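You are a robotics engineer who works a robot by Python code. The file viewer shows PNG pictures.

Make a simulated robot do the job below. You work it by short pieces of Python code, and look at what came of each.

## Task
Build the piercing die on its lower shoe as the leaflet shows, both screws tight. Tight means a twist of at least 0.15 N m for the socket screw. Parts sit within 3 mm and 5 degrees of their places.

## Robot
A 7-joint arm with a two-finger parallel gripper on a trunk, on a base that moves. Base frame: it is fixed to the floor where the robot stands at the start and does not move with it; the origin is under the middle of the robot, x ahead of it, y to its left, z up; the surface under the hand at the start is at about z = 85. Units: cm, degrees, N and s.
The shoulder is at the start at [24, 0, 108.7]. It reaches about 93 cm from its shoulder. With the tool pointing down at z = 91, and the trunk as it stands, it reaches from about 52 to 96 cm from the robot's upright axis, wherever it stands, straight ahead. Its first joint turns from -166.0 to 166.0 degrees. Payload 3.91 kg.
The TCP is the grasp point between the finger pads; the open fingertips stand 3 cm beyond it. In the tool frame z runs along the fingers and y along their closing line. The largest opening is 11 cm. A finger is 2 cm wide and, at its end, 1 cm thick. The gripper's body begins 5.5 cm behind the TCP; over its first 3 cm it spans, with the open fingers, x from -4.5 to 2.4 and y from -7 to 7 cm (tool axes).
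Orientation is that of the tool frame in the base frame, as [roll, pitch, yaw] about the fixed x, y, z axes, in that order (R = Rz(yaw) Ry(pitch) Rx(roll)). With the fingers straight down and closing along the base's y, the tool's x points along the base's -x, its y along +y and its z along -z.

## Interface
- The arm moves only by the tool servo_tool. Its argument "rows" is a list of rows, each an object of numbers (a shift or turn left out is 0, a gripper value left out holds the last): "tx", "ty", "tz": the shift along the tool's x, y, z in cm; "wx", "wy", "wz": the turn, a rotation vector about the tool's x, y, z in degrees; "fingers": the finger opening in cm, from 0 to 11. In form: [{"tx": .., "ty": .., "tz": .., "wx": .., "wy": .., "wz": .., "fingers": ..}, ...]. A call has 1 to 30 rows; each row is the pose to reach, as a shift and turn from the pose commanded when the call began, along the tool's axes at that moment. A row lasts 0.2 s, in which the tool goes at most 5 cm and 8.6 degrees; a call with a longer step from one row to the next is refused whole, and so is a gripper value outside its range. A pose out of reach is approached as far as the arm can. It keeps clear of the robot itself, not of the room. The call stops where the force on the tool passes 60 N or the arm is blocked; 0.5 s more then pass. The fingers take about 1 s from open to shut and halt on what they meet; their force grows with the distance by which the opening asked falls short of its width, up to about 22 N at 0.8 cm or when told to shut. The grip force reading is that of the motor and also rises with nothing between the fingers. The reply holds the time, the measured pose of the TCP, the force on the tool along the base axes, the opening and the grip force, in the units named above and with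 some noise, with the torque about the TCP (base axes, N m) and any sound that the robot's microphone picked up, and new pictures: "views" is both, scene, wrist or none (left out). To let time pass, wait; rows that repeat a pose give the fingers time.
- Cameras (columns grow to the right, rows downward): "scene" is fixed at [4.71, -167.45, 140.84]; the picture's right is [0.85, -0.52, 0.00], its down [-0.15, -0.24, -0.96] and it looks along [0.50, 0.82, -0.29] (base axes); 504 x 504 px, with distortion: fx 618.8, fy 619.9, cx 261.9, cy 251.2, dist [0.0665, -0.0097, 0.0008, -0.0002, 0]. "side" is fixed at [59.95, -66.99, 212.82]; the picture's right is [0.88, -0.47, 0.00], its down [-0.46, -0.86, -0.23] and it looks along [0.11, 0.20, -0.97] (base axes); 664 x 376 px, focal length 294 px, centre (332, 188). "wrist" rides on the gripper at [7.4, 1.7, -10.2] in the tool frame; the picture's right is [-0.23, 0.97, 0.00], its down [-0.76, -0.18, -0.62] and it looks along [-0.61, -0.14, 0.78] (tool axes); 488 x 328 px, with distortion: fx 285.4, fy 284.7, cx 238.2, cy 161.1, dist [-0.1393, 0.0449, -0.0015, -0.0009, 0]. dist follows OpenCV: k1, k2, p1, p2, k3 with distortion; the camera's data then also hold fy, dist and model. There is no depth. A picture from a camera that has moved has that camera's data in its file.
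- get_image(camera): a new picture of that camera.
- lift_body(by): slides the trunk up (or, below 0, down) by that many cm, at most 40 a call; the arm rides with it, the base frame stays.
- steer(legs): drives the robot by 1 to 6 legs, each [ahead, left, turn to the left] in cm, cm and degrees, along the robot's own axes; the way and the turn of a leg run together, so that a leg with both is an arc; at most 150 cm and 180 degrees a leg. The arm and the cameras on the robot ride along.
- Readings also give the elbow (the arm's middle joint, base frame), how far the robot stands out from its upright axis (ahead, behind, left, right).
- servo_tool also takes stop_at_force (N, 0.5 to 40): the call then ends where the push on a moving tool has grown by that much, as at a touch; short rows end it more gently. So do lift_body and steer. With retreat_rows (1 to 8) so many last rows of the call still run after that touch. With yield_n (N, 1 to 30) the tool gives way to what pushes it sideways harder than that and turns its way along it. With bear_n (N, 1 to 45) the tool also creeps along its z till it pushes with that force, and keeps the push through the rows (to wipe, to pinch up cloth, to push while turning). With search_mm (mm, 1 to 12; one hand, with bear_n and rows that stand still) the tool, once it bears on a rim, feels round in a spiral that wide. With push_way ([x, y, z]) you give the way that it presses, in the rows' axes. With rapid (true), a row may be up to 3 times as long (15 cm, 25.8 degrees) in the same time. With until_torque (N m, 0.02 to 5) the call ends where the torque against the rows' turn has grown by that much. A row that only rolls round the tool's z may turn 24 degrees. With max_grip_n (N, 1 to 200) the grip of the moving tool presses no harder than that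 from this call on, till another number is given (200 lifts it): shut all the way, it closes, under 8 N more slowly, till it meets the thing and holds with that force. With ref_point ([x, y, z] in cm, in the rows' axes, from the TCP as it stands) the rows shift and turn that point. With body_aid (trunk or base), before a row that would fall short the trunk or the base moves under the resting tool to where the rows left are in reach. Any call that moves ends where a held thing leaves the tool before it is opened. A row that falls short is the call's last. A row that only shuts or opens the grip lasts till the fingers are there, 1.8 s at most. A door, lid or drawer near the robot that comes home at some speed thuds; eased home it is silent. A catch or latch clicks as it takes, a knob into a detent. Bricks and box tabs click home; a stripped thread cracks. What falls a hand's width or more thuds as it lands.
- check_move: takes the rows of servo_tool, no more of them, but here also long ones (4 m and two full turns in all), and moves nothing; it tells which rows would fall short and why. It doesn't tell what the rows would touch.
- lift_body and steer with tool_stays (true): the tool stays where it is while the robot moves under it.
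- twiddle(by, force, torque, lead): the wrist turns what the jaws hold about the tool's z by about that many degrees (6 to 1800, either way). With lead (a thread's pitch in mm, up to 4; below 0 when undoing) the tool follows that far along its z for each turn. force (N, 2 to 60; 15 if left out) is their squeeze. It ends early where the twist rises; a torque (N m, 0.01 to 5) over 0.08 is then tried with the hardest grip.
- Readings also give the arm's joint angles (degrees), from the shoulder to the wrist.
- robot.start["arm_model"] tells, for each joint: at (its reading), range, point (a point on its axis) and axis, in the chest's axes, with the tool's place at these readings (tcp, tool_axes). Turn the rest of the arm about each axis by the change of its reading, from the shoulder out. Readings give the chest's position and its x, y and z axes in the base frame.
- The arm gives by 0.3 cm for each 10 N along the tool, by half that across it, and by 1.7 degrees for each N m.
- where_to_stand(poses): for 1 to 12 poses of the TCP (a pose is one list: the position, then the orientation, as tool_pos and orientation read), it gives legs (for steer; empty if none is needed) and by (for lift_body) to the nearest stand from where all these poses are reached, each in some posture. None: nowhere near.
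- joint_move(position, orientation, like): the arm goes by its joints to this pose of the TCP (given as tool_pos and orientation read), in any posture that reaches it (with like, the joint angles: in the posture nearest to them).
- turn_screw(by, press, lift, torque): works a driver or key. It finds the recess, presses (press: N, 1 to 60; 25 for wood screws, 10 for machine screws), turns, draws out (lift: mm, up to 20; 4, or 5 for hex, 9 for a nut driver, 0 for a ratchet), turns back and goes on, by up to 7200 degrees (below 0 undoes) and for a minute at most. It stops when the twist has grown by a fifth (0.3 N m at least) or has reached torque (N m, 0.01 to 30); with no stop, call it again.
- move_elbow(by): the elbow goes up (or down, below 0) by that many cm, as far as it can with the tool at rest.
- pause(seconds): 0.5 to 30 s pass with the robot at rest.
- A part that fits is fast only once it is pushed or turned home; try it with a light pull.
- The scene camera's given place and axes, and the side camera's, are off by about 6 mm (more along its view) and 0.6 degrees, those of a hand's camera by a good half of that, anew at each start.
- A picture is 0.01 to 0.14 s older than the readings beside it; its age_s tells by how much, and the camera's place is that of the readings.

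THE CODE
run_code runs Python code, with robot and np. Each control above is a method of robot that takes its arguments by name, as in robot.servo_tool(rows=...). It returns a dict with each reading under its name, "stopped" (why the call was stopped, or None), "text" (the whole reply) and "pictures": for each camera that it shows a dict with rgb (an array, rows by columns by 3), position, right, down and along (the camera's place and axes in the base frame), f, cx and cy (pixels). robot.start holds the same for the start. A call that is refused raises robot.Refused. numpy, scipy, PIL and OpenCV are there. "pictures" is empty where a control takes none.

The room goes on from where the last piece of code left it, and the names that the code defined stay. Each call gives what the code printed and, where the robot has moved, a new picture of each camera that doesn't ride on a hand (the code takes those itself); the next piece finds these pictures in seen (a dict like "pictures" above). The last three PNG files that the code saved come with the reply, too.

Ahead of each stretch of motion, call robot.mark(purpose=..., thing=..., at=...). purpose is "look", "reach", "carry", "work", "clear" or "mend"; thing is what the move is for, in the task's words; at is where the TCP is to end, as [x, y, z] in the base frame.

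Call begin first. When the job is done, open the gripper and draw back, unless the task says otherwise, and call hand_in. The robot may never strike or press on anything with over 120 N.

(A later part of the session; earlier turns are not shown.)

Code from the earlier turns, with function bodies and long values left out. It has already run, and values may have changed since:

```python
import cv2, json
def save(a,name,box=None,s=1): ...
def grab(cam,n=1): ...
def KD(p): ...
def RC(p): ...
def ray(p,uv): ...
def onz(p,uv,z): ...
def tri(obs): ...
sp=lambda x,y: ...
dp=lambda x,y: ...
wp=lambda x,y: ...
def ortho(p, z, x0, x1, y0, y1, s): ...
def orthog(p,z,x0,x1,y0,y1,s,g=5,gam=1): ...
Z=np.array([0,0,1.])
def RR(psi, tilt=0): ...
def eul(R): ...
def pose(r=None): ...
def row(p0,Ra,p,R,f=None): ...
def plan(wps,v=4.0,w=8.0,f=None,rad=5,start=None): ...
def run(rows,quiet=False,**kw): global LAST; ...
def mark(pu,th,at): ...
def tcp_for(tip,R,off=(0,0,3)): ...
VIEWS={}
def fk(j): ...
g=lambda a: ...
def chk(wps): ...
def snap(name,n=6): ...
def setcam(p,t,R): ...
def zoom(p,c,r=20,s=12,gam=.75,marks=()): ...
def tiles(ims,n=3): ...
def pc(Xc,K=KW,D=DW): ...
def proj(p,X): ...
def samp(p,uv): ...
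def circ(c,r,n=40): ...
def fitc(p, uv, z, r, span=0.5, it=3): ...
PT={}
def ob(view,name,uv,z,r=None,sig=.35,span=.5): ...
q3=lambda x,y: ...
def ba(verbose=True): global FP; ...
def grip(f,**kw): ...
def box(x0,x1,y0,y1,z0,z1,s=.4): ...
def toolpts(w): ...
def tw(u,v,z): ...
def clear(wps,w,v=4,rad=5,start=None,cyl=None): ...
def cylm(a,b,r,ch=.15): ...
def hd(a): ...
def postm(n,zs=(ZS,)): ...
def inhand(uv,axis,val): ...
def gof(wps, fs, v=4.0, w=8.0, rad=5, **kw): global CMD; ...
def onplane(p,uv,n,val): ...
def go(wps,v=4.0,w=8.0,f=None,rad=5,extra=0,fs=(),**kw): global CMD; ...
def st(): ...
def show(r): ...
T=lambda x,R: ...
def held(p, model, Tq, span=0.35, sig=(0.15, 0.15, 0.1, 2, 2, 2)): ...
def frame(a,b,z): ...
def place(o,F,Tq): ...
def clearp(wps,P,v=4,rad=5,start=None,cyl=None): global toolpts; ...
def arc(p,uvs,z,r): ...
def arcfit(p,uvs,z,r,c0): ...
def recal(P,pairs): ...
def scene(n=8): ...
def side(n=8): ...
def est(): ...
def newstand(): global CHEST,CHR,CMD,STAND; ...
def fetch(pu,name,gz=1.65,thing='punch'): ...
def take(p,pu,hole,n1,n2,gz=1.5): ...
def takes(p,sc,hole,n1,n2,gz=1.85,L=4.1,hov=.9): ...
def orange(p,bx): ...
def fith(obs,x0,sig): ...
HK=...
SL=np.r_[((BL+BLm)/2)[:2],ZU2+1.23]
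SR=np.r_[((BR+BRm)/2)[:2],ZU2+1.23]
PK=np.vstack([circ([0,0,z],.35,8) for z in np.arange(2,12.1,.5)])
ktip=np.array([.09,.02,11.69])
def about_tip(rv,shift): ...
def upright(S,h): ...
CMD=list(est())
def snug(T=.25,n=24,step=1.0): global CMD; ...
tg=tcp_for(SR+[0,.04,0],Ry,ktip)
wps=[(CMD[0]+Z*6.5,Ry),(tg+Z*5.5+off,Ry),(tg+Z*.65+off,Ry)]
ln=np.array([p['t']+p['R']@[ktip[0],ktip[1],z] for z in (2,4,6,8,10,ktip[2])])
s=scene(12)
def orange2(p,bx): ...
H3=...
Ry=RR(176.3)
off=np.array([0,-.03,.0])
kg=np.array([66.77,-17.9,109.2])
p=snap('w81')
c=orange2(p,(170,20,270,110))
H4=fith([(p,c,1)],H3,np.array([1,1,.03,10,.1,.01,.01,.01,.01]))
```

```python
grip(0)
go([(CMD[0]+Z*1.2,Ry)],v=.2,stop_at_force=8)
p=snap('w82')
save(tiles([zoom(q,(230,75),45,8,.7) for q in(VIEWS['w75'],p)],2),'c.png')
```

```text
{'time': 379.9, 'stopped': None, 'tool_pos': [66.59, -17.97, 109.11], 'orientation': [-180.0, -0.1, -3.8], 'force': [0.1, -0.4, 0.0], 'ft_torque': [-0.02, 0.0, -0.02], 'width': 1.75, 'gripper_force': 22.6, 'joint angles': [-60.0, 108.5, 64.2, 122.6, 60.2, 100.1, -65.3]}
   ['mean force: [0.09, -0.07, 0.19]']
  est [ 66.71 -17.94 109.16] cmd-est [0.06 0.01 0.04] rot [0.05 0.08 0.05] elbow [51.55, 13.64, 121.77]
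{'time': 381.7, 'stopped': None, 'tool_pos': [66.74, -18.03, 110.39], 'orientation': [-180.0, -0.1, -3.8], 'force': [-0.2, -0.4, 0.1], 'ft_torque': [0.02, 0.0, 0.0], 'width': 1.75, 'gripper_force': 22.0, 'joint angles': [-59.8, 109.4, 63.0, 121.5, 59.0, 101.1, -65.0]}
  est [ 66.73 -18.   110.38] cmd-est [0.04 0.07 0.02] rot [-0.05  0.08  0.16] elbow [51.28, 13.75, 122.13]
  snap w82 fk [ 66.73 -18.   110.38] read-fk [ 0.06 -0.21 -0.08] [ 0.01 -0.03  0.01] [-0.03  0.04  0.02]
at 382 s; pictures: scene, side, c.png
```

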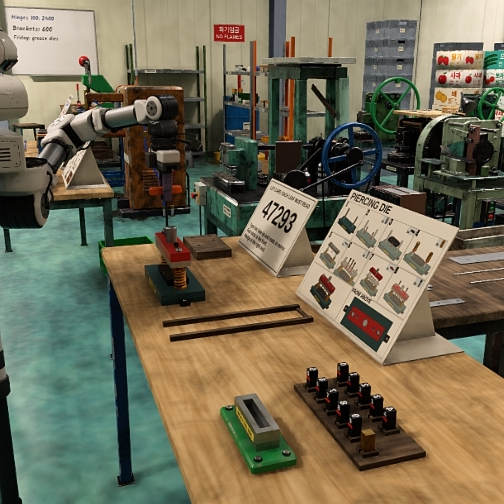

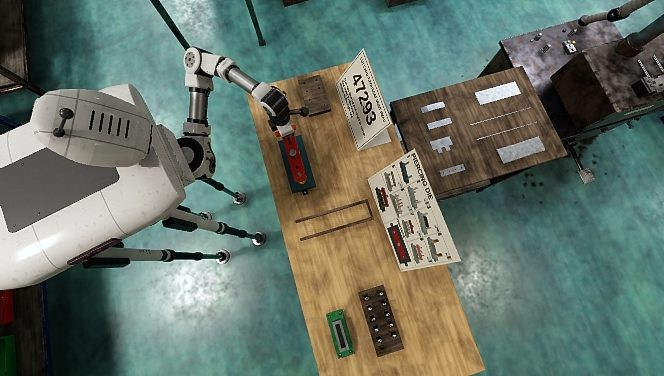

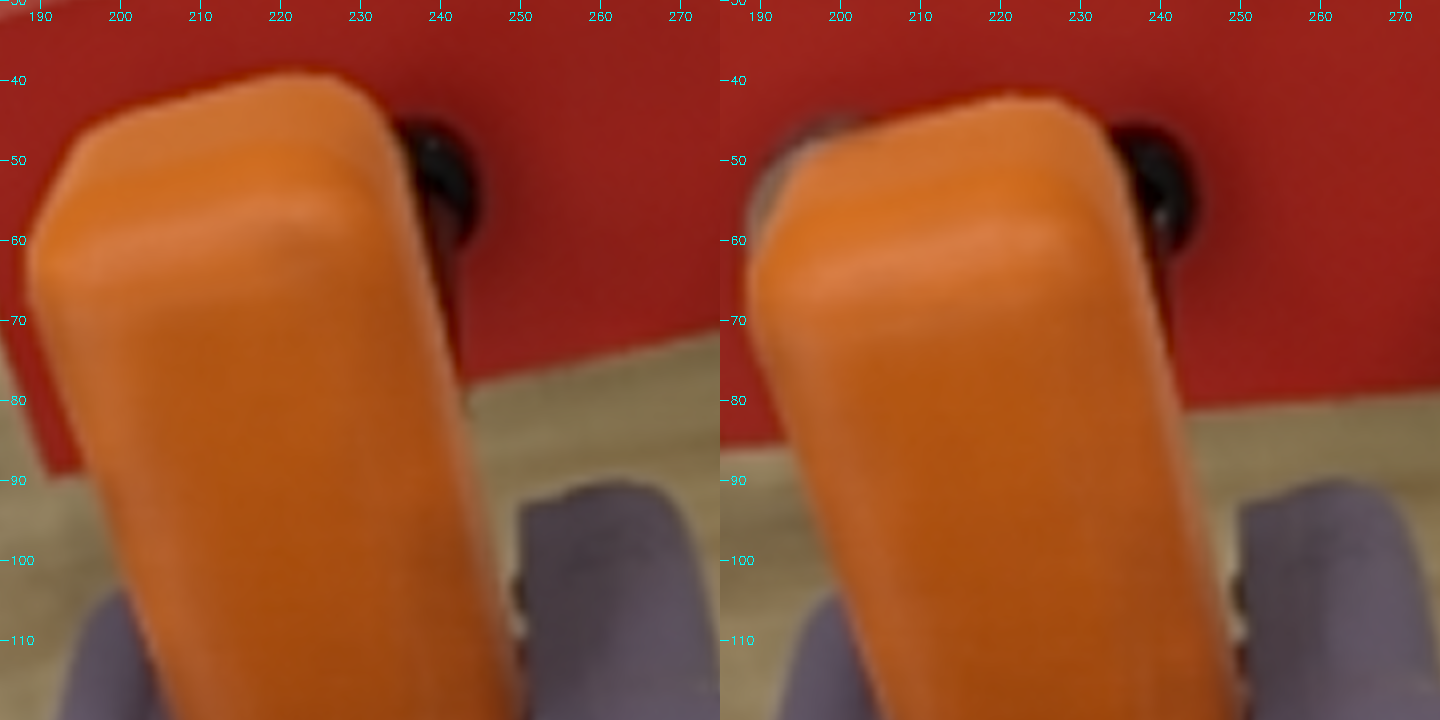

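```python
ktip=np.array([.07,-.02,11.58])
Ry=RR(172); off=np.array([0,0,.06]); tg=tcp_for(SR+[0,.04,0],Ry,ktip)
wps=[(CMD[0]+Z*5.3,Ry),(tg+Z*5.5+off,Ry),(tg+Z*.7+off,Ry)]
assert clearp(wps,PK,2,2.5)>.8
mark('carry','hex key',tg+Z*.7); go(wps,v=2,rad=2.5)
p=snap('w83'); s=scene(12); print(p['t']+p['R']@ktip-SR)
ln=np.array([p['t']+p['R']@[ktip[0],ktip[1],z] for z in (2,4,6,8,10,ktip[2])])
save(zoom(p,(245,60),45,10,.6,marks=[proj(p,circ(SR,.64)),proj(p,circ(ln[-1],.33)),proj(p,circ(PT['postR'],.62))]),'a.png')
save(zoom(s,proj(s,ln[4])[0],20,20,.7,marks=[proj(s,circ(SR,.6)),proj(s,ln)]),'b.png')
print(fitc(p,proj(p,PT['postR'])[0],PT['postR'][2],.62,.2),PT['postR'])
```

```text
clear {('part', 'postL'): 1.5, ('part', 'postR'): 1.93, ('part', 'shank'): 2.24}
{'time': 384.5, 'stopped': None, 'tool_pos': [64.35, -28.99, 110.84], 'orientation': [180.0, -0.3, -7.9], 'force': [-0.5, 0.0, 0.4], 'ft_torque': [-0.01, 0.0, 0.03], 'width': 1.75, 'gripper_force': 21.8, 'joint angles': [-42.6, 113.3, 65.1, 119.8, 57.4, 98.0, -76.3]}
  est [ 64.43 -28.98 110.76] cmd-est [0.03 0.02 0.05] rot [ 0.    0.19 -0.11] elbow [57.78, 5.99, 124.33]
  snap w83 fk [ 64.43 -28.98 110.76] read-fk [ 0.05 -0.18  0.01] [-0.08 -0.01  0.08] [-0.02  0.07 -0.01]
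[0.01 0.02 0.71]
(array([271.25,  49.79]), array([ 63.82, -31.71,  97.76]), np.float64(0.6068007810538153), np.float64(0.006590777905310874)) [ 63.99 -31.84  97.76]
at 385 s; pictures: scene, side, a.png, b.png
```

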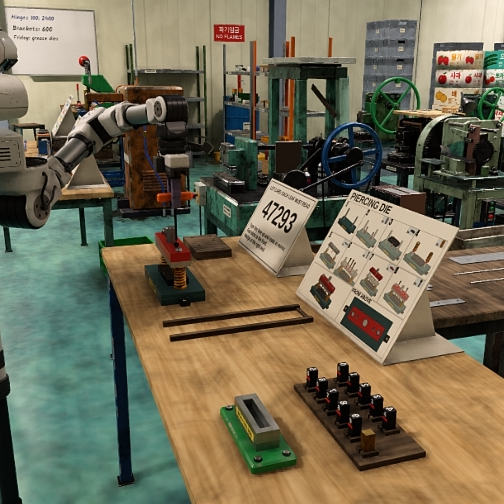

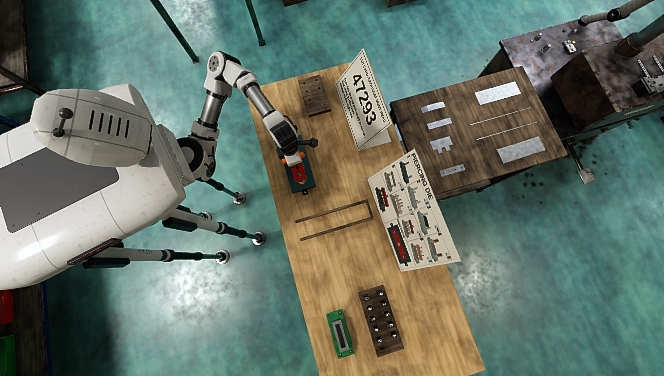

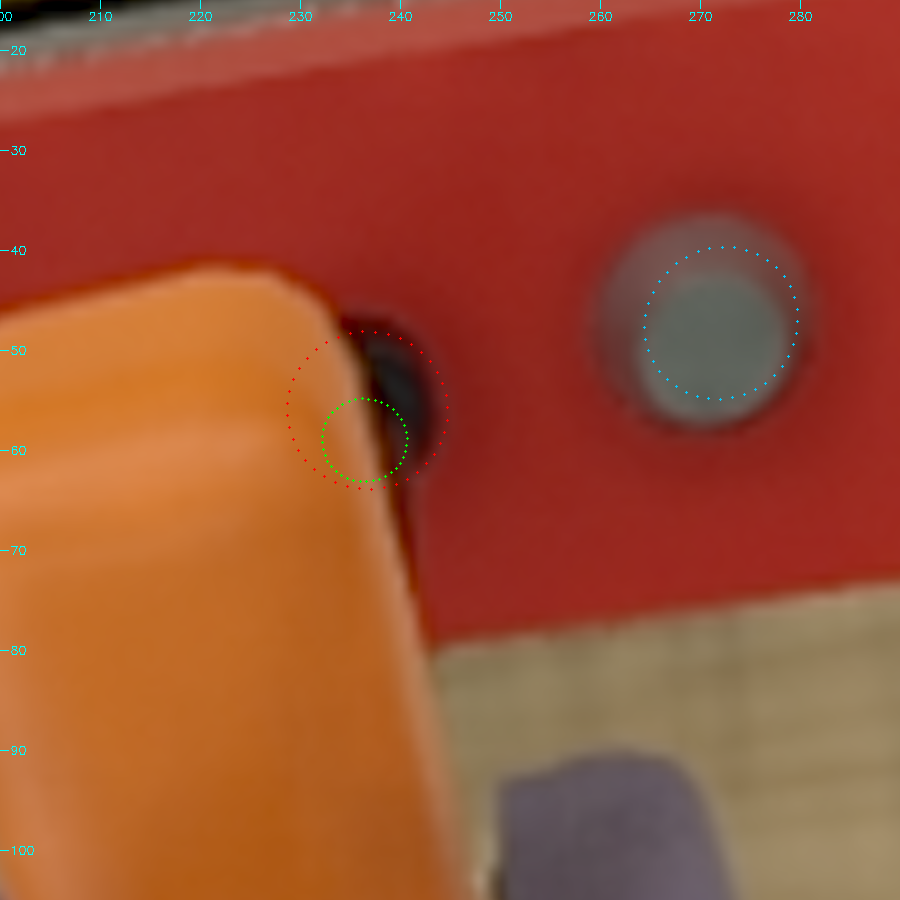

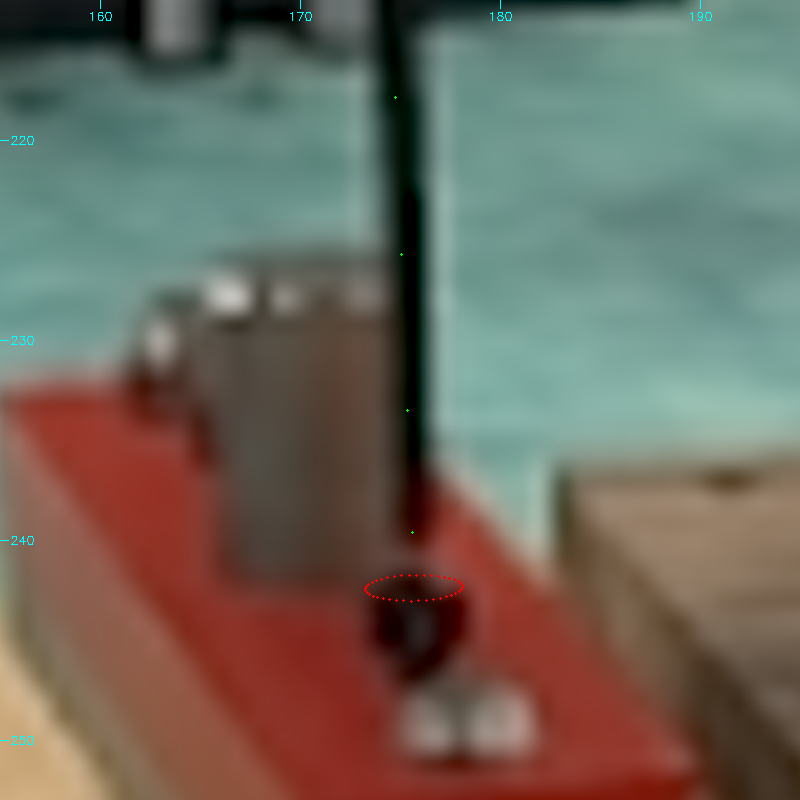

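```python
SR2=SR+[-.04,.08,0]
mark('work','socket screw',tcp_for(SR-Z*.88,Ry,ktip))
LAST=robot.turn_screw(by=2500,press=10,lift=5,torque=.3); show(LAST)
CMD=list(est()); p=snap('w84'); print(p['t']+p['R']@ktip-SR)
save(zoom(p,(245,60),45,8,.6,marks=[proj(p,circ(SR,.64)),proj(p,circ(SR-Z*1.23,.64))]),'a.png')
s=scene(12); save(zoom(s,(175,238),20,20,.7,marks=[proj(s,circ(SR,.6))]),'b.png')
```

```text
{'time': 447.4, 'stopped': 'the bit has found no recess', 'tool_pos': [64.91, -29.5, 110.09], 'orientation': [-178.7, 1.1, -83.0], 'force': [-0.1, -0.4, -0.3], 'ft_torque': [0.01, 0.06, -0.01], 'width': 1.75, 'gripper_force': 22.0, 'joint angles': [-38.7, 108.7, 64.1, 119.6, 61.7, 102.8, -4.4]}
   ['mean force: [-0.01, 0.0, 3.28]', 'turned: 0.0', 'stopped: the bit has found no recess']
  snap w84 fk [ 64.91 -29.48 110.15] read-fk [-0.08 -0.15 -0.09] [-0.   -0.02 -0.06] [-0.07  0.08 -0.04]
[ 0.64 -0.31  0.1 ]
at 447 s; pictures: scene, side, a.png, b.png
```

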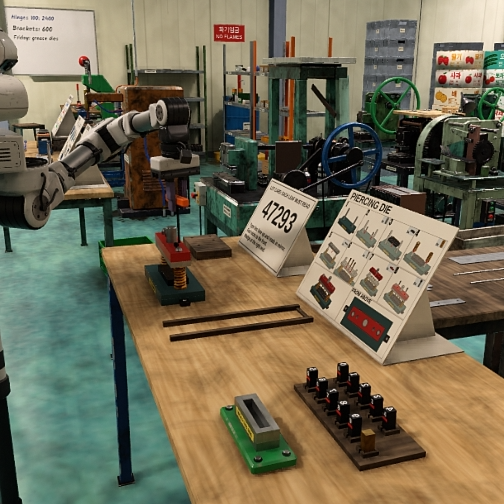

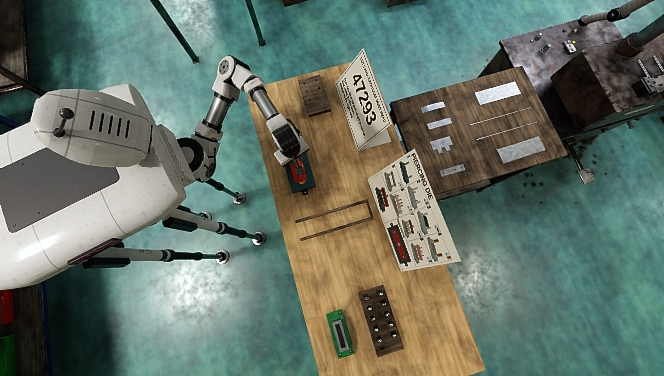

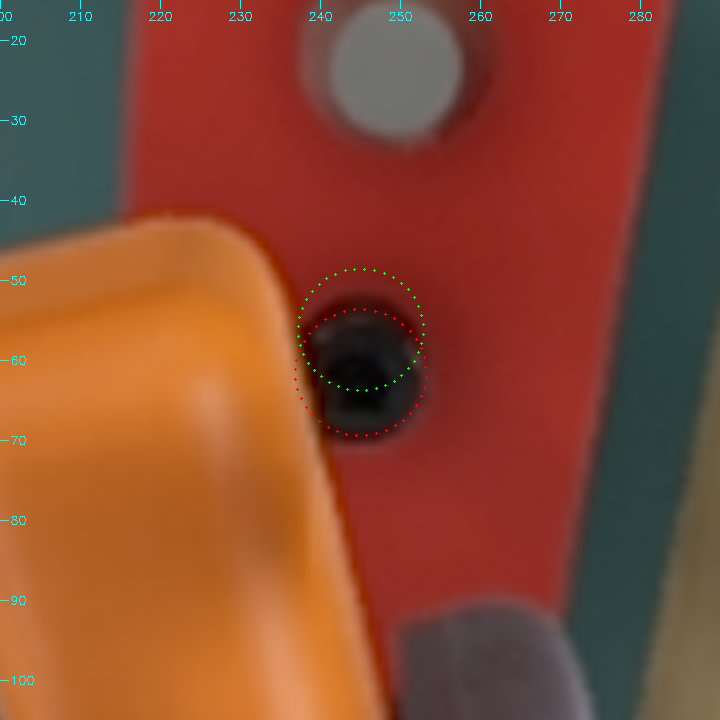

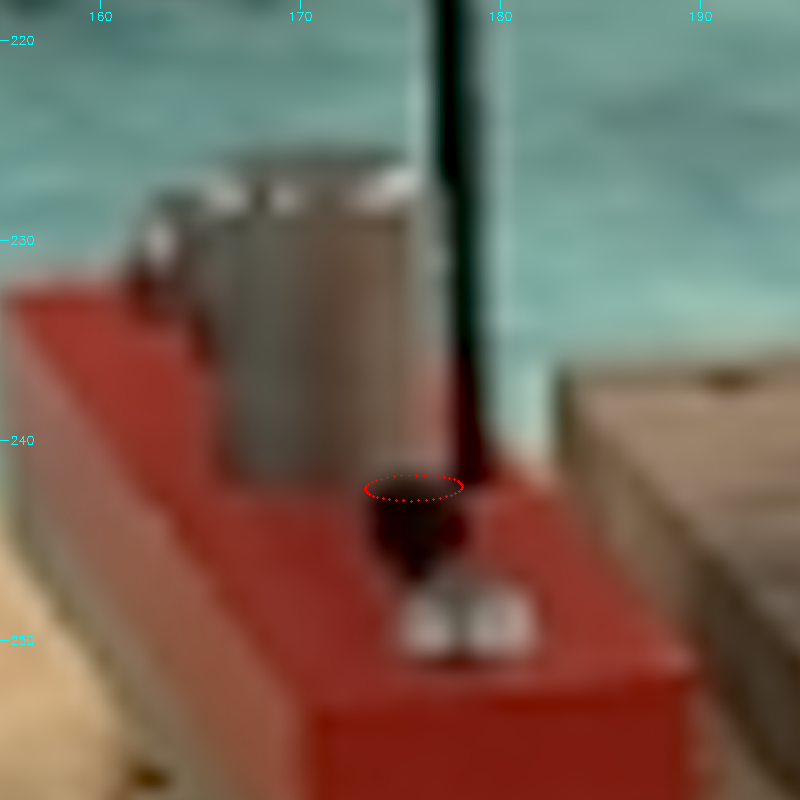

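```python
p=VIEWS['w84']; print(fitc(p,(244.8,62.3),SR[2],.3,.4), onz(VIEWS['w80'],(336.3,25.2),SR[2]),SR)
SR2=SR+[0,.07,0]
mark('mend','socket screw',tcp_for(SR2+Z*.6,RR(97),ktip))
go([(CMD[0]+Z*.5,CMD[1]),upright(SR2,.6)],v=.5,rad=.3)
p=snap('w85',10); s=scene(16); print(p['t']+p['R']@ktip-SR)
ln=np.array([p['t']+p['R']@[ktip[0],ktip[1],z] for z in (2,4,6,8,10,ktip[2])])
save(tiles([zoom(p,(240,50),30,12,.5,marks=[proj(p,circ(SR2,.64)),proj(p,circ(ln[-1],.33)),proj(p,circ(PT['postR'],.62))]),zoom(VIEWS['w84'],(245,62),10,36,.4)],2),'a.png')
save(zoom(s,proj(s,ln[4])[0],15,26,.7,marks=[proj(s,circ(SR2,.6)),proj(s,ln)]),'b.png')
```

```text
(array([244.41,  63.  ]), array([ 64.59, -28.87,  98.47]), np.float64(0.32888289875639654), np.float64(0.015850898813357578)) [[ 64.5  -28.88  98.47]] [ 64.53 -28.98  98.47]
{'time': 448.7, 'stopped': None, 'tool_pos': [64.52, -28.82, 110.53], 'orientation': [179.9, -0.1, -83.0], 'force': [-0.1, 0.6, 0.0], 'ft_torque': [-0.01, -0.02, 0.01], 'width': 1.75, 'gripper_force': 21.4, 'joint angles': [-40.1, 107.9, 62.8, 119.7, 60.2, 103.0, -3.8]}
  est [ 64.56 -28.81 110.59] cmd-est [-0.06 -0.03  0.06] rot [ 0.07 -0.1   0.  ] elbow [59.37, 5.72, 121.45]
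  snap w85 fk [ 64.56 -28.81 110.59] read-fk [ 0.05  0.01 -0.04] [-0.04 -0.01 -0.06] [-0.02 -0.04  0.06]
[0.04 0.09 0.54]
at 449 s; pictures: scene, side, a.png, b.png
```

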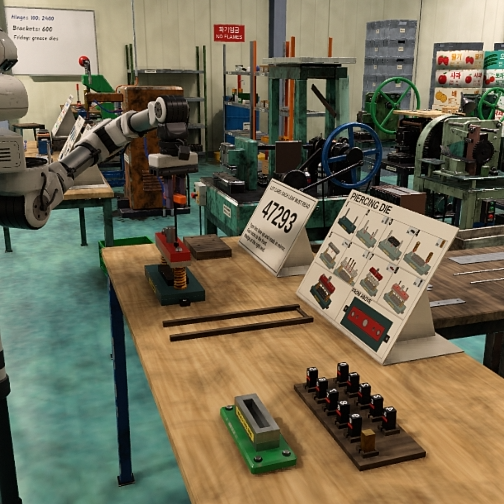

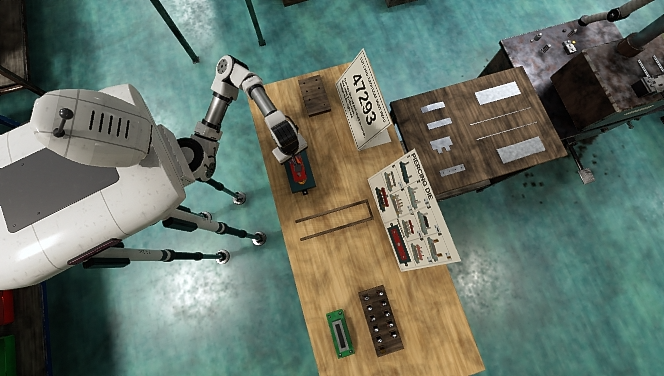

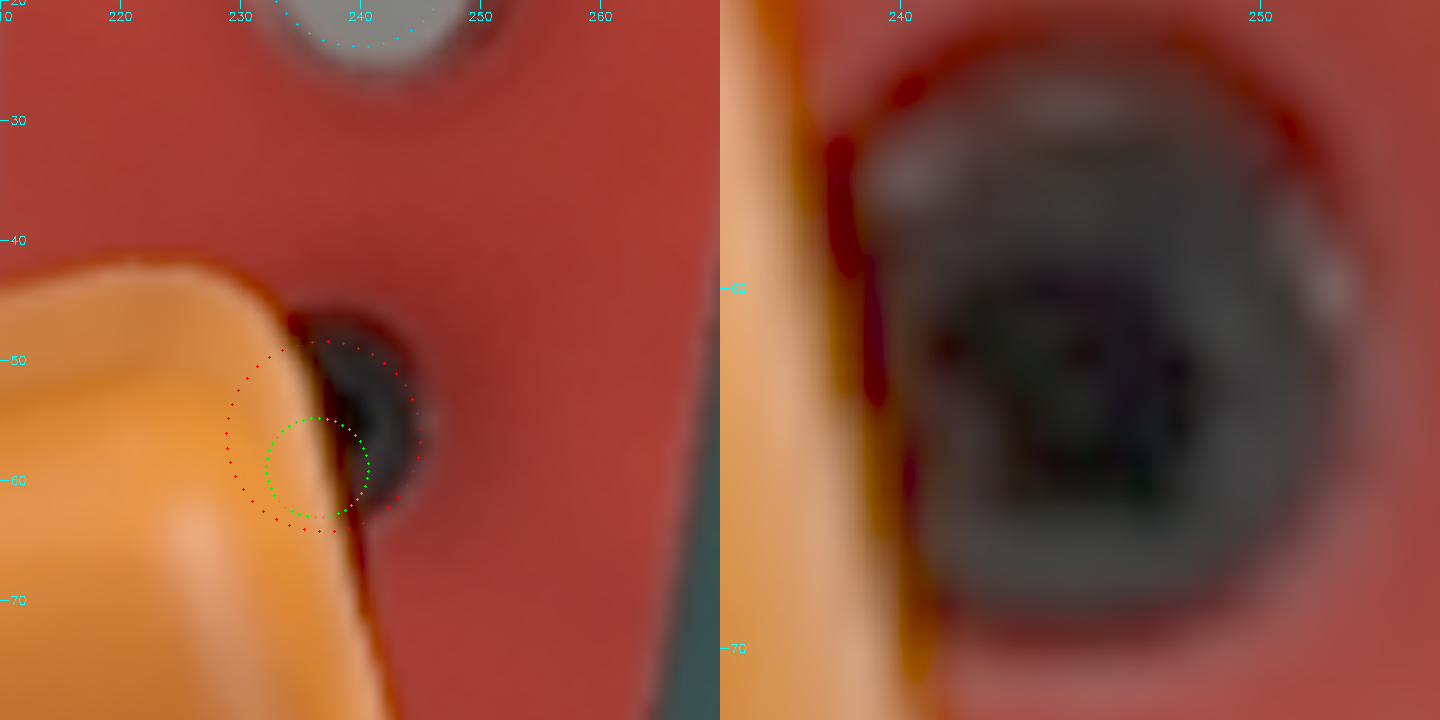

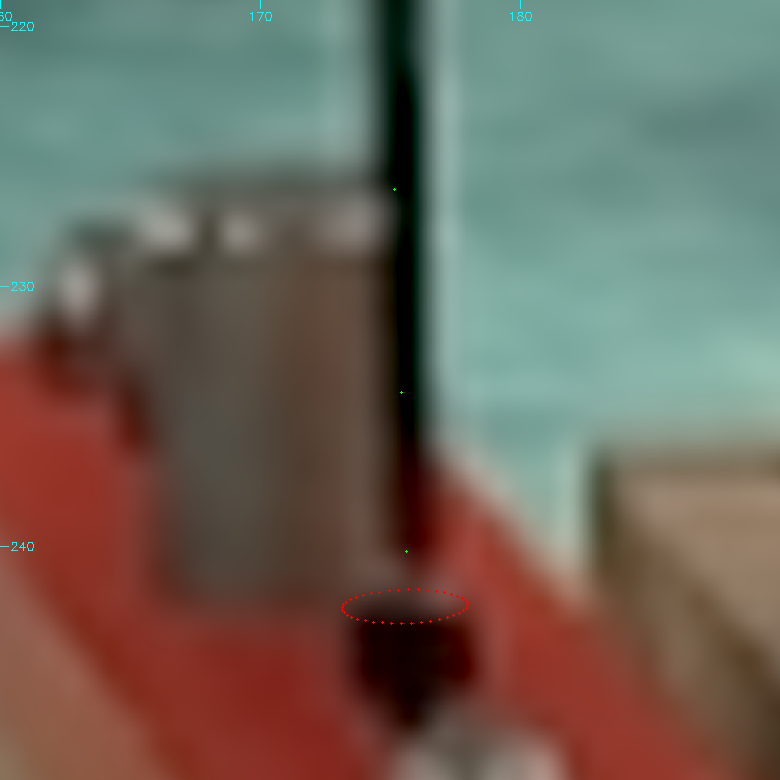

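```python
mark('work','socket screw',tcp_for(SR-Z*.88,Ry,ktip))
LAST=robot.turn_screw(by=2500,press=10,lift=5,torque=.3); show(LAST)
CMD=list(est()); p=snap('w86'); print(p['t']+p['R']@ktip-SR)
save(zoom(p,(245,60),45,8,.6,marks=[proj(p,circ(SR,.64)),proj(p,circ(SR-Z*1.23,.64))]),'a.png')
s=scene(12); save(zoom(s,(175,238),20,20,.7,marks=[proj(s,circ(SR,.6))]),'b.png')
```

```text
{'time': 503.7, 'stopped': None, 'tool_pos': [64.6, -28.98, 109.92], 'orientation': [-179.6, 0.2, 134.6], 'force': [-0.4, -0.8, -0.2], 'ft_torque': [0.0, -0.03, -0.01], 'width': 1.75, 'gripper_force': 22.3, 'joint angles': [-32.3, 93.9, 55.9, 120.5, 67.4, 116.1, 131.1]}
   ['turned: 787.0']
  snap w86 fk [ 64.58 -28.93 109.94] read-fk [ 0.01 -0.11 -0.04] [ 0.02 -0.05 -0.02] [ 0.08 -0.03  0.04]
[-0.04 -0.   -0.11]
at 504 s; pictures: scene, side, a.png, b.png
```

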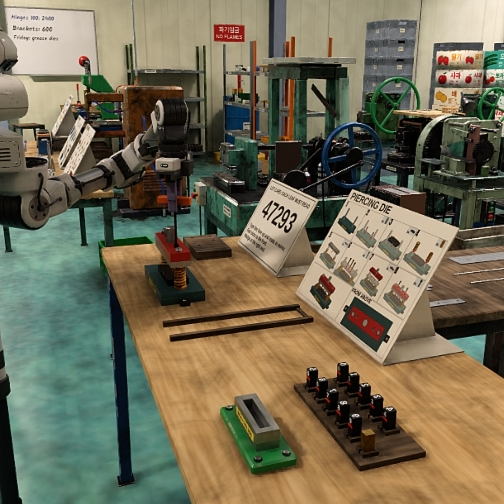

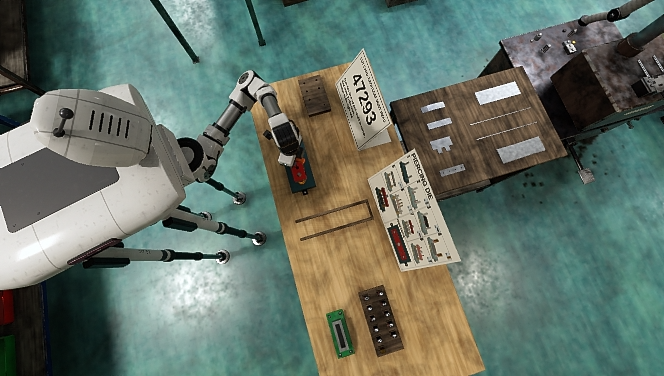

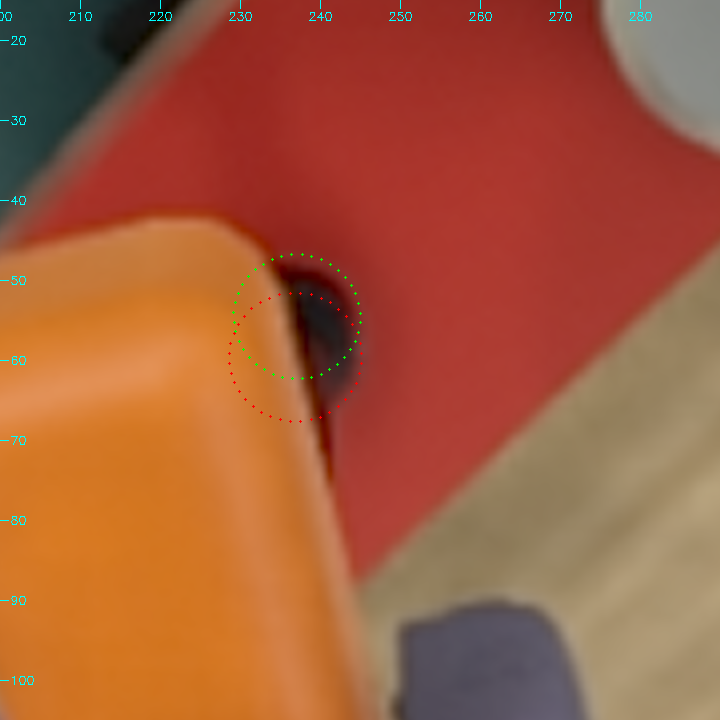

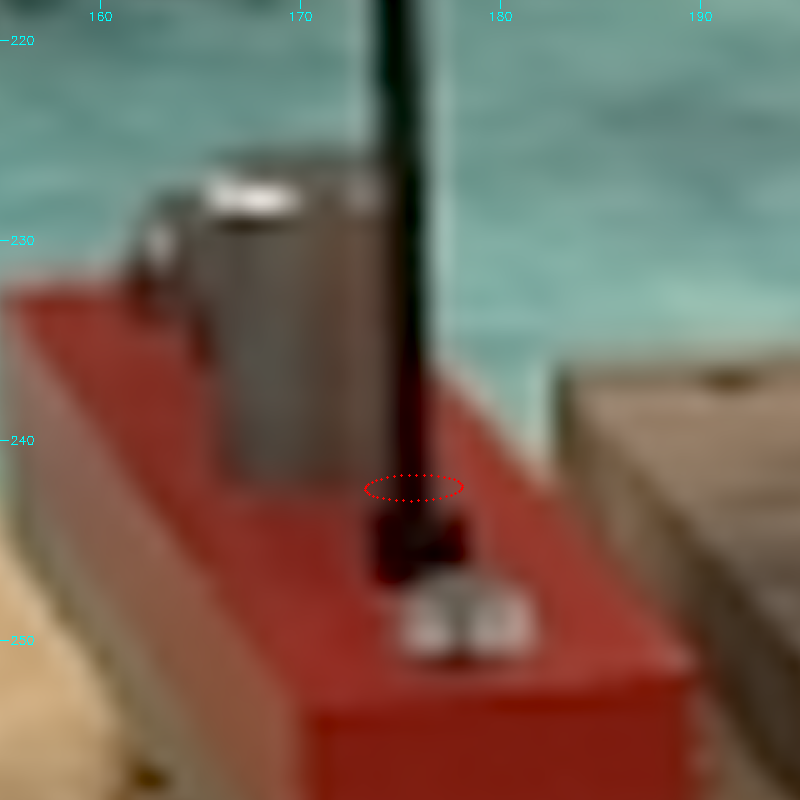

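```python
go([upright(SR+[-.02,.03,0],.15)],v=.5)
LAST=robot.turn_screw(by=2500,press=10,lift=5,torque=.3); show(LAST)
CMD=list(est()); p=snap('w87'); print(p['t']+p['R']@ktip-SR)
save(zoom(p,(245,60),45,8,.6,marks=[proj(p,circ(SR,.64)),proj(p,circ(SR-Z*1.23,.64))]),'a.png')
s=scene(12); save(zoom(s,(175,238),20,20,.7,marks=[proj(s,circ(SR,.6)),proj(s,circ(SR-Z*.43,.6))]),'b.png')
```

```text
{'time': 504.3, 'stopped': None, 'tool_pos': [64.55, -28.84, 110.16], 'orientation': [179.8, 0.1, 134.6], 'force': [-0.6, 0.3, -0.3], 'ft_torque': [0.04, 0.01, -0.06], 'width': 1.75, 'gripper_force': 22.1, 'joint angles': [-33.8, 97.0, 57.6, 120.4, 66.1, 113.5, 132.4]}
  est [ 64.53 -28.89 110.12] cmd-est [ 0.04 -0.1   0.08] rot [-0.09  0.18  0.07] elbow [62.5, 3.86, 115.05]
{'time': 546.7, 'stopped': 'the twist has grown', 'tool_pos': [64.57, -28.93, 109.14], 'orientation': [-179.9, 0.4, 130.9], 'force': [-0.4, 0.5, -0.1], 'ft_torque': [-0.03, -0.05, -0.02], 'width': 1.75, 'gripper_force': 21.9, 'joint angles': [-32.7, 93.0, 56.8, 121.8, 68.6, 115.5, 134.8]}
   ['turned: 325.0', 'stopped: the twist has grown']
  snap w87 fk [ 64.53 -28.9  109.02] read-fk [ 0.16 -0.05  0.12] [ 0.04 -0.03  0.12] [-0.02 -0.12 -0.06]
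[-0.02  0.04 -1.03]
at 547 s; pictures: scene, side, a.png, b.png
```

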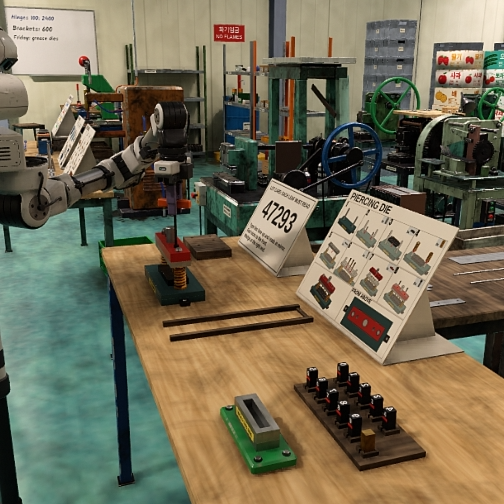

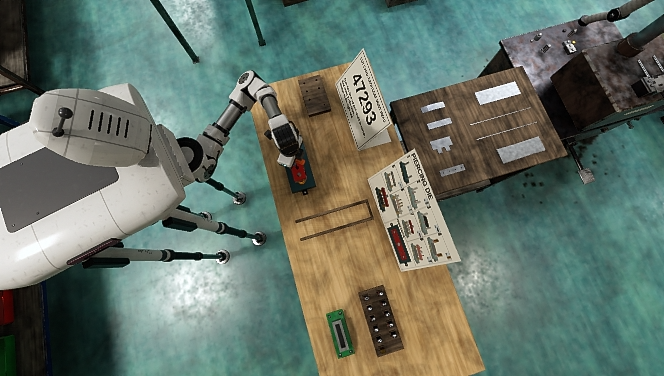

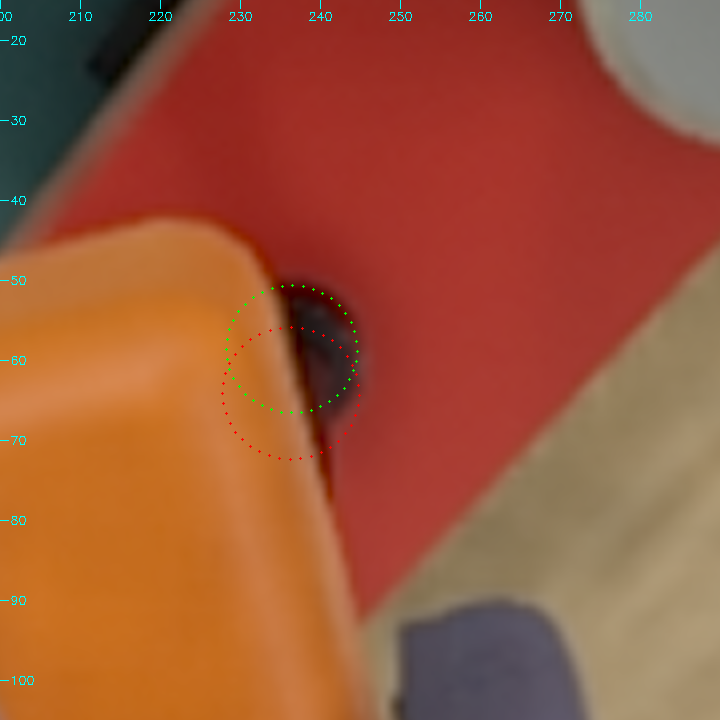

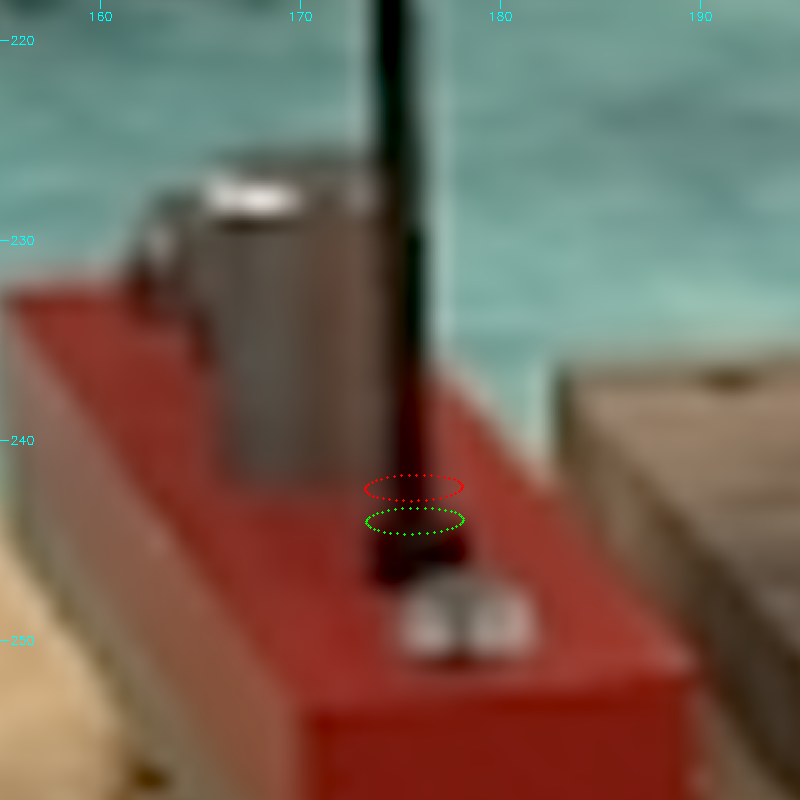

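```python
import inspect
print(CMD, est(), PT['kb'], HK, ktip, SL, SR)
print(PK)
```

```text
[array([ 64.53, -28.9 , 109.02]), array([[-0.65,  0.76,  0.  ],
       [ 0.76,  0.65, -0.01],
       [-0.01, -0.  , -1.  ]])] (array([ 64.53, -28.9 , 109.02]), array([[-0.65,  0.76,  0.  ],
       [ 0.76,  0.65, -0.01],
       [-0.01, -0.  , -1.  ]])) [90.21 -4.15 87.48] [ 90.21  -4.12  96.28 -11.99  -0.3    4.28   0.91   0.88   0.52] [ 0.07 -0.02 11.58] [ 66.82 -18.04  98.47] [ 64.53 -28.98  98.47]
[[ 0.35  0.    2.  ]
 [ 0.25  0.25  2.  ]
 [ 0.    0.35  2.  ]
 [-0.25  0.25  2.  ]
 [-0.35  0.    2.  ]
 [-0.25 -0.25  2.  ]
 [-0.   -0.35  2.  ]
 [ 0.25 -0.25  2.  ]
 [ 0.35  0.    2.5 ]
 [ 0.25  0.25  2.5 ]
 [ 0.    0.35  2.5 ]
 [-0.25  0.25  2.5 ]
 [-0.35  0.    2.5 ]
 [-0.25 -0.25  2.5 ]
 [-0.   -0.35  2.5 ]
 [ 0.25 -0.25  2.5 ]
 [ 0.35  0.    3.  ]
 [ 0.25  0.25  3.  ]
 [ 0.    0.35  3.  ]
 [-0.25  0.25  3.  ]
 [-0.35  0.    3.  ]
 [-0.25 -0.25  3.  ]
 [-0.   -0.35  3.  ]
 [ 0.25 -0.25  3.  ]
 [ 0.35  0.    3.5 ]
 [ 0.25  0.25  3.5 ]
 [ 0.    0.35  3.5 ]
 [-0.25  0.25  3.5 ]
 [-0.35  0.    3.5 ]
 [-0.25 -0.25  3.5 ]
 [-0.   -0.35  3.5 ]
 [ 0.25 -0.25  3.5 ]
 [ 0.35  0.    4.  ]
 [ 0.25  0.25  4.  ]
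 [ 0.    0.35  4.  ]
 [-0.25  0.25  4.  ]
 [-0.35  0.    4.  ]
 [-0.25 -0.25  4.  ]
 [-0.   -0.35  4.  ]
 [ 0.25 -0.25  4.  ]
 [ 0.35  0.    4.5 ]
 [ 0.25  0.25  4.5 ]
 [ 0.    0.35  4.5 ]
 [-0.25  0.25  4.5 ]
 [-0.35  0.    4.5 ]
 [-0.25 -0.25  4.5 ]
 [-0.   -0.35  4.5 ]
 [ 0.25 -0.25  4.5 ]
 [ 0.35  0.    5.  ]
 [ 0.25  0.25  5.  ]
 [ 0.    0.35  5.  ]
 [-0.25  0.25  5.  ]
 [-0.35  0.    5.  ]
 [-0.25 -0.25  5.  ]
 [-0.   -0.35  5.  ]
 [ 0.25 -0.25  5.  ]
 [ 0.35  0.    5.5 ]
 [ 0.25  0.25  5.5 ]
 [ 0.    0.35  5.5 ]
 [-0.25  0.25  5.5 ]
 [-0.35  0.    5.5 ]
 [-0.25 -0.25  5.5 ]
 [-0.   -0.35  5.5 ]
 [ 0.25 -0.25  5.5 ]
 [ 0.35  0.    6.  ]
 [ 0.25  0.25  6.  ]
 [ 0.    0.35  6.  ]
 [-0.25  0.25  6.  ]
 [-0.35  0.    6.  ]
 [-0.25 -0.25  6.  ]
 [-0.   -0.35  6.  ]
 [ 0.25 -0.25  6.  ]
 [ 0.35  0.    6.5 ]
 [ 0.25  0.25  6.5 ]
 [ 0.    0.35  6.5 ]
 [-0.25  0.25  6.5 ]
 [-0.35  0.    6.5 ]
 [-0.25 -0.25  6.5 ]
 [-0.   -0.35  6.5 ]
 [ 0.25 -0.25  6.5 ]
 [ 0.35  0.    7.  ]
 [ 0.25  0.25  7.  ]
 [ 0.    0.35  7.  ]
 [-0.25  0.25  7.  ]
 [-0.35  0.    7.  ]
 [-0.25 -0.25  7.  ]
 [-0.   -0.35  7.  ]
 [ 0.25 -0.25  7.  ]
 [ 0.35  0.    7.5 ]
 [ 0.25  0.25  7.5 ]
 [ 0.    0.35  7.5 ]
 [-0.25  0.25  7.5 ]
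 [-0.35  0.    7.5 ]
 [-0.25 -0.25  7.5 ]
 [-0.   -0.35  7.5 ]
 [ 0.25 -0.25  7.5 ]
 [ 0.35  0.    8.  ]
 [ 0.25  0.25  8.  ]
 [ 0.    0.35  8.  ]
 [-0.25  0.25  8.  ]
 [-0.35  0.    8.  ]
 [-0.25 -0.25  8.  ]
 [-0.   -0.35  8.  ]
 [ 0.25 -0.25  8.  ]
 [ 0.35  0.    8.5 ]
 [ 0.25  0.25  8.5 ]
 [ 0.    0.35  8.5 ]
 [-0.25  0.25  8.5 ]
 [-0.35  0.    8.5 ]
 [-0.25 -0.25  8.5 ]
 [-0.   -0.35  8.5 ]
 [ 0.25 -0.25  8.5 ]
 [ 0.35  0.    9.  ]
 [ 0.25  0.25  9.  ]
 [ 0.    0.35  9.  ]
 [-0.25  0.25  9.  ]
 [-0.35  0.    9.  ]
 [-0.25 -0.25  9.  ]
 [-0.   -0.35  9.  ]
 [ 0.25 -0.25  9.  ]
 [ 0.35  0.    9.5 ]
 [ 0.25  0.25  9.5 ]
 [ 0.    0.35  9.5 ]
 [-0.25  0.25  9.5 ]
 [-0.35  0.    9.5 ]
 [-0.25 -0.25  9.5 ]
 [-0.   -0.35  9.5 ]
 [ 0.25 -0.25  9.5 ]
 [ 0.35  0.   10.  ]
 [ 0.25  0.25 10.  ]
 [ 0.    0.35 10.  ]
 [-0.25  0.25 10.  ]
 [-0.35  0.   10.  ]
 [-0.25 -0.25 10.  ]
 [-0.   -0.35 10.  ]
 [ 0.25 -0.25 10.  ]
 [ 0.35  0.   10.5 ]
 [ 0.25  0.25 10.5 ]
 [ 0.    0.35 10.5 ]
 [-0.25  0.25 10.5 ]
 [-0.35  0.   10.5 ]
 [-0.25 -0.25 10.5 ]
 [-0.   -0.35 10.5 ]
 [ 0.25 -0.25 10.5 ]
 [ 0.35  0.   11.  ]
 [ 0.25  0.25 11.  ]
 [ 0.    0.35 11.  ]
 [-0.25  0.25 11.  ]
 [-0.35  0.   11.  ]
 [-0.25 -0.25 11.  ]
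 [-0.   -0.35 11.  ]
 [ 0.25 -0.25 11.  ]
 [ 0.35  0.   11.5 ]
 [ 0.25  0.25 11.5 ]
 [ 0.    0.35 11.5 ]
 [-0.25  0.25 11.5 ]
 [-0.35  0.   11.5 ]
 [-0.25 -0.25 11.5 ]
 [-0.   -0.35 11.5 ]
 [ 0.25 -0.25 11.5 ]
 [ 0.35  0.   12.  ]
 [ 0.25  0.25 12.  ]
 [ 0.    0.35 12.  ]
 [-0.25  0.25 12.  ]
 [-0.35  0.   12.  ]
 [-0.25 -0.25 12.  ]
 [-0.   -0.35 12.  ]
 [ 0.25 -0.25 12.  ]]
at 547 s; pictures: none, as the robot has not moved
```

```python
mark('clear','hex key',CMD[0]+Z*1.5)
r=go([(CMD[0]+Z*1.5,CMD[1])],v=.2,stop_at_force=8)
print(r['text'])
p=snap('w88'); save(p['rgb'],'a.png',None,2) if False else None
from PIL import Image
Image.fromarray(p['rgb'].astype('uint8')).resize((976,656),Image.LANCZOS).save('a.png')
```

```text
{'time': 549.0, 'stopped': None, 'tool_pos': [64.49, -28.95, 110.54], 'orientation': [-179.8, 0.5, 131.0], 'force': [0.5, 1.2, 0.0], 'ft_torque': [0.03, -0.02, -0.01], 'width': 1.75, 'gripper_force': 22.2, 'joint angles': [-40.1, 107.5, 62.7, 120.2, 60.6, 102.8, 141.7]}
  est [ 64.5  -28.89 110.48] cmd-est [ 0.03 -0.    0.04] rot [-0.04 -0.07 -0.16] elbow [59.75, 5.75, 121.56]
time: 549.0
tool_pos: [64.49, -28.95, 110.54]
orientation: [-179.8, 0.5, 131.0]
force: [0.5, 1.2, 0.0]
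ft_torque: [0.03, -0.02, -0.01]
width: 1.75
gripper_force: 22.2
joint angles: [-40.1, 107.5, 62.7, 120.2, 60.6, 102.8, 141.7]
elbow: [59.75, 5.75, 121.56]
joints allow a turn about the tool's z of: [30.0, -320.0]
trunk travel left (down, up): [-60.4, 7.9]
robot x, y, heading: [8.09, -14.14, 0.7]
stands out: [62.1, 34.0, 34.0, 34.0]
chest position: [22.06, -14.14, 108.77]
chest axes: [[1.0, 0.0099, 0.0], [-0.0099, 1.0, 0.0], [0.0, 0.0, 1.0]]
  snap w88 fk [ 64.5  -28.89 110.48] read-fk [ 0.04 -0.1   0.17] [-0.01 -0.06  0.06] [ 0.09 -0.06 -0.  ]
at 549 s; pictures: scene, side, a.png
```

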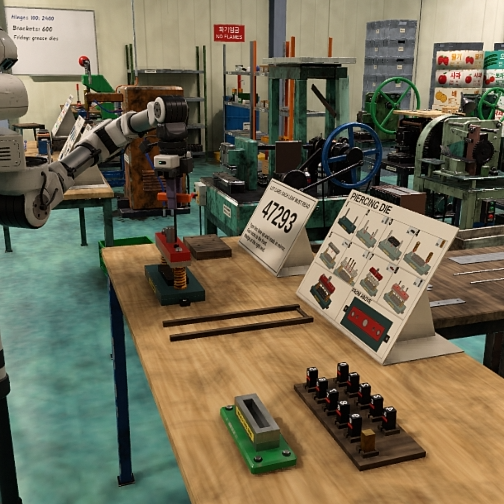

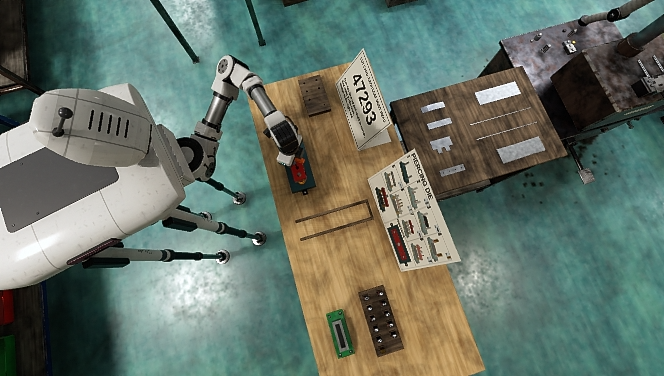

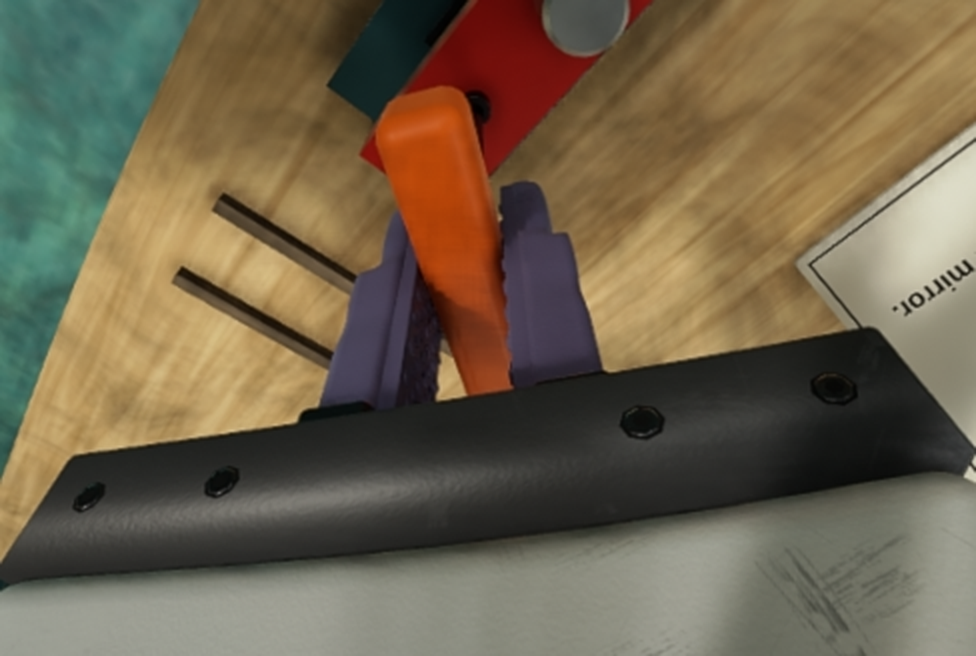

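```python
kb=PT['kb']
Rk=RR(168)
hov=tcp_for(kb+Z*.9,Rk,ktip)
p0=CMD[0]
w1=(np.array([p0[0]+.3,p0[1],115.5]),RR(-40))
w2=(np.array([73,-21,115.5]),RR(30))
w3=(np.array([83,-11.5,111]),RR(100))
w4=(hov+Z*3.5,RR(165))
w5=(hov,Rk)
print(hov)
chk([w1,w2,w3,w4,w5])
print(clearp([w1,w2,w3,w4,w5],PK,4,3))
print(len(plan([w1,w2,w3,w4,w5],4,8.4,None,3,start=CMD)))
print([k for k in VIEWS][-30:])
for k in list(VIEWS)[-22:]: print(k,VIEWS[k]['tt'],VIEWS[k]['w'], np.degrees(np.arctan2(-VIEWS[k]['Rt'][1,0],-VIEWS[k]['Rt'][0,0])).round(1))
```

```text
[90.14 -4.15 99.96]
would fall short: row 4, 5 (row 4: joint 6, 7 at its end (1 is at the shoulder); short by 7.1 cm and 163.0 degrees; another posture of the arm reaches the last pose; with body_aid the robot looks for a place from which the rows are in reach)
clear {('part', 'postR'): 1.97, ('part', 'shank'): 2.59}
1.9715964683228357
28
['w59', 'w60', 'w61', 'w62', 'w63', 'w64', 'w65', 'w66', 'w67', 'w68', 'w69', 'w70', 'w71', 'w72', 'w73', 'w74', 'w75', 'w76', 'w77', 'w78', 'w79', 'w80', 'w81', 'w82', 'w83', 'w84', 'w85', 'w86', 'w87', 'w88']
w67 [93.02  9.06 93.98] 2.67 78.0
w68 [92.88  9.16 91.01] 1.29 78.0
w69 [ 64.36 -29.07 104.25] 1.28 78.0
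w70 [ 64.54 -28.88 100.59] 1.23 77.9
w71 [ 64.53 -28.88 100.5 ] 2.63 77.9
w72 [ 89.89  -5.58 102.91] 6.53 168.0
w73 [90.15 -4.08 96.9 ] 1.72 167.9
w74 [ 66.66 -18.18 111.18] 1.72 168.0
w75 [ 66.75 -17.85 110.84] 1.72 168.0
w76 [ 66.83 -17.93 110.5 ] 1.72 -24.8
w77 [ 66.81 -17.97 109.92] 1.72 -31.4
w78 [ 66.79 -18.02 109.28] 1.72 176.5
w79 [ 66.39 -19.74 115.84] 0.0 171.6
w80 [ 66.39 -19.74 115.84] 0.0 171.6
w81 [ 66.71 -17.94 109.15] 4.46 176.3
w82 [ 66.73 -18.   110.38] 1.75 176.1
w83 [ 64.43 -28.98 110.76] 1.75 172.1
w84 [ 64.91 -29.48 110.15] 1.75 97.0
w85 [ 64.56 -28.81 110.59] 1.75 96.9
w86 [ 64.58 -28.93 109.94] 1.75 -45.4
w87 [ 64.53 -28.9  109.02] 1.75 -49.1
w88 [ 64.5  -28.89 110.48] 1.75 -49.0
at 549 s; pictures: scene, side
```

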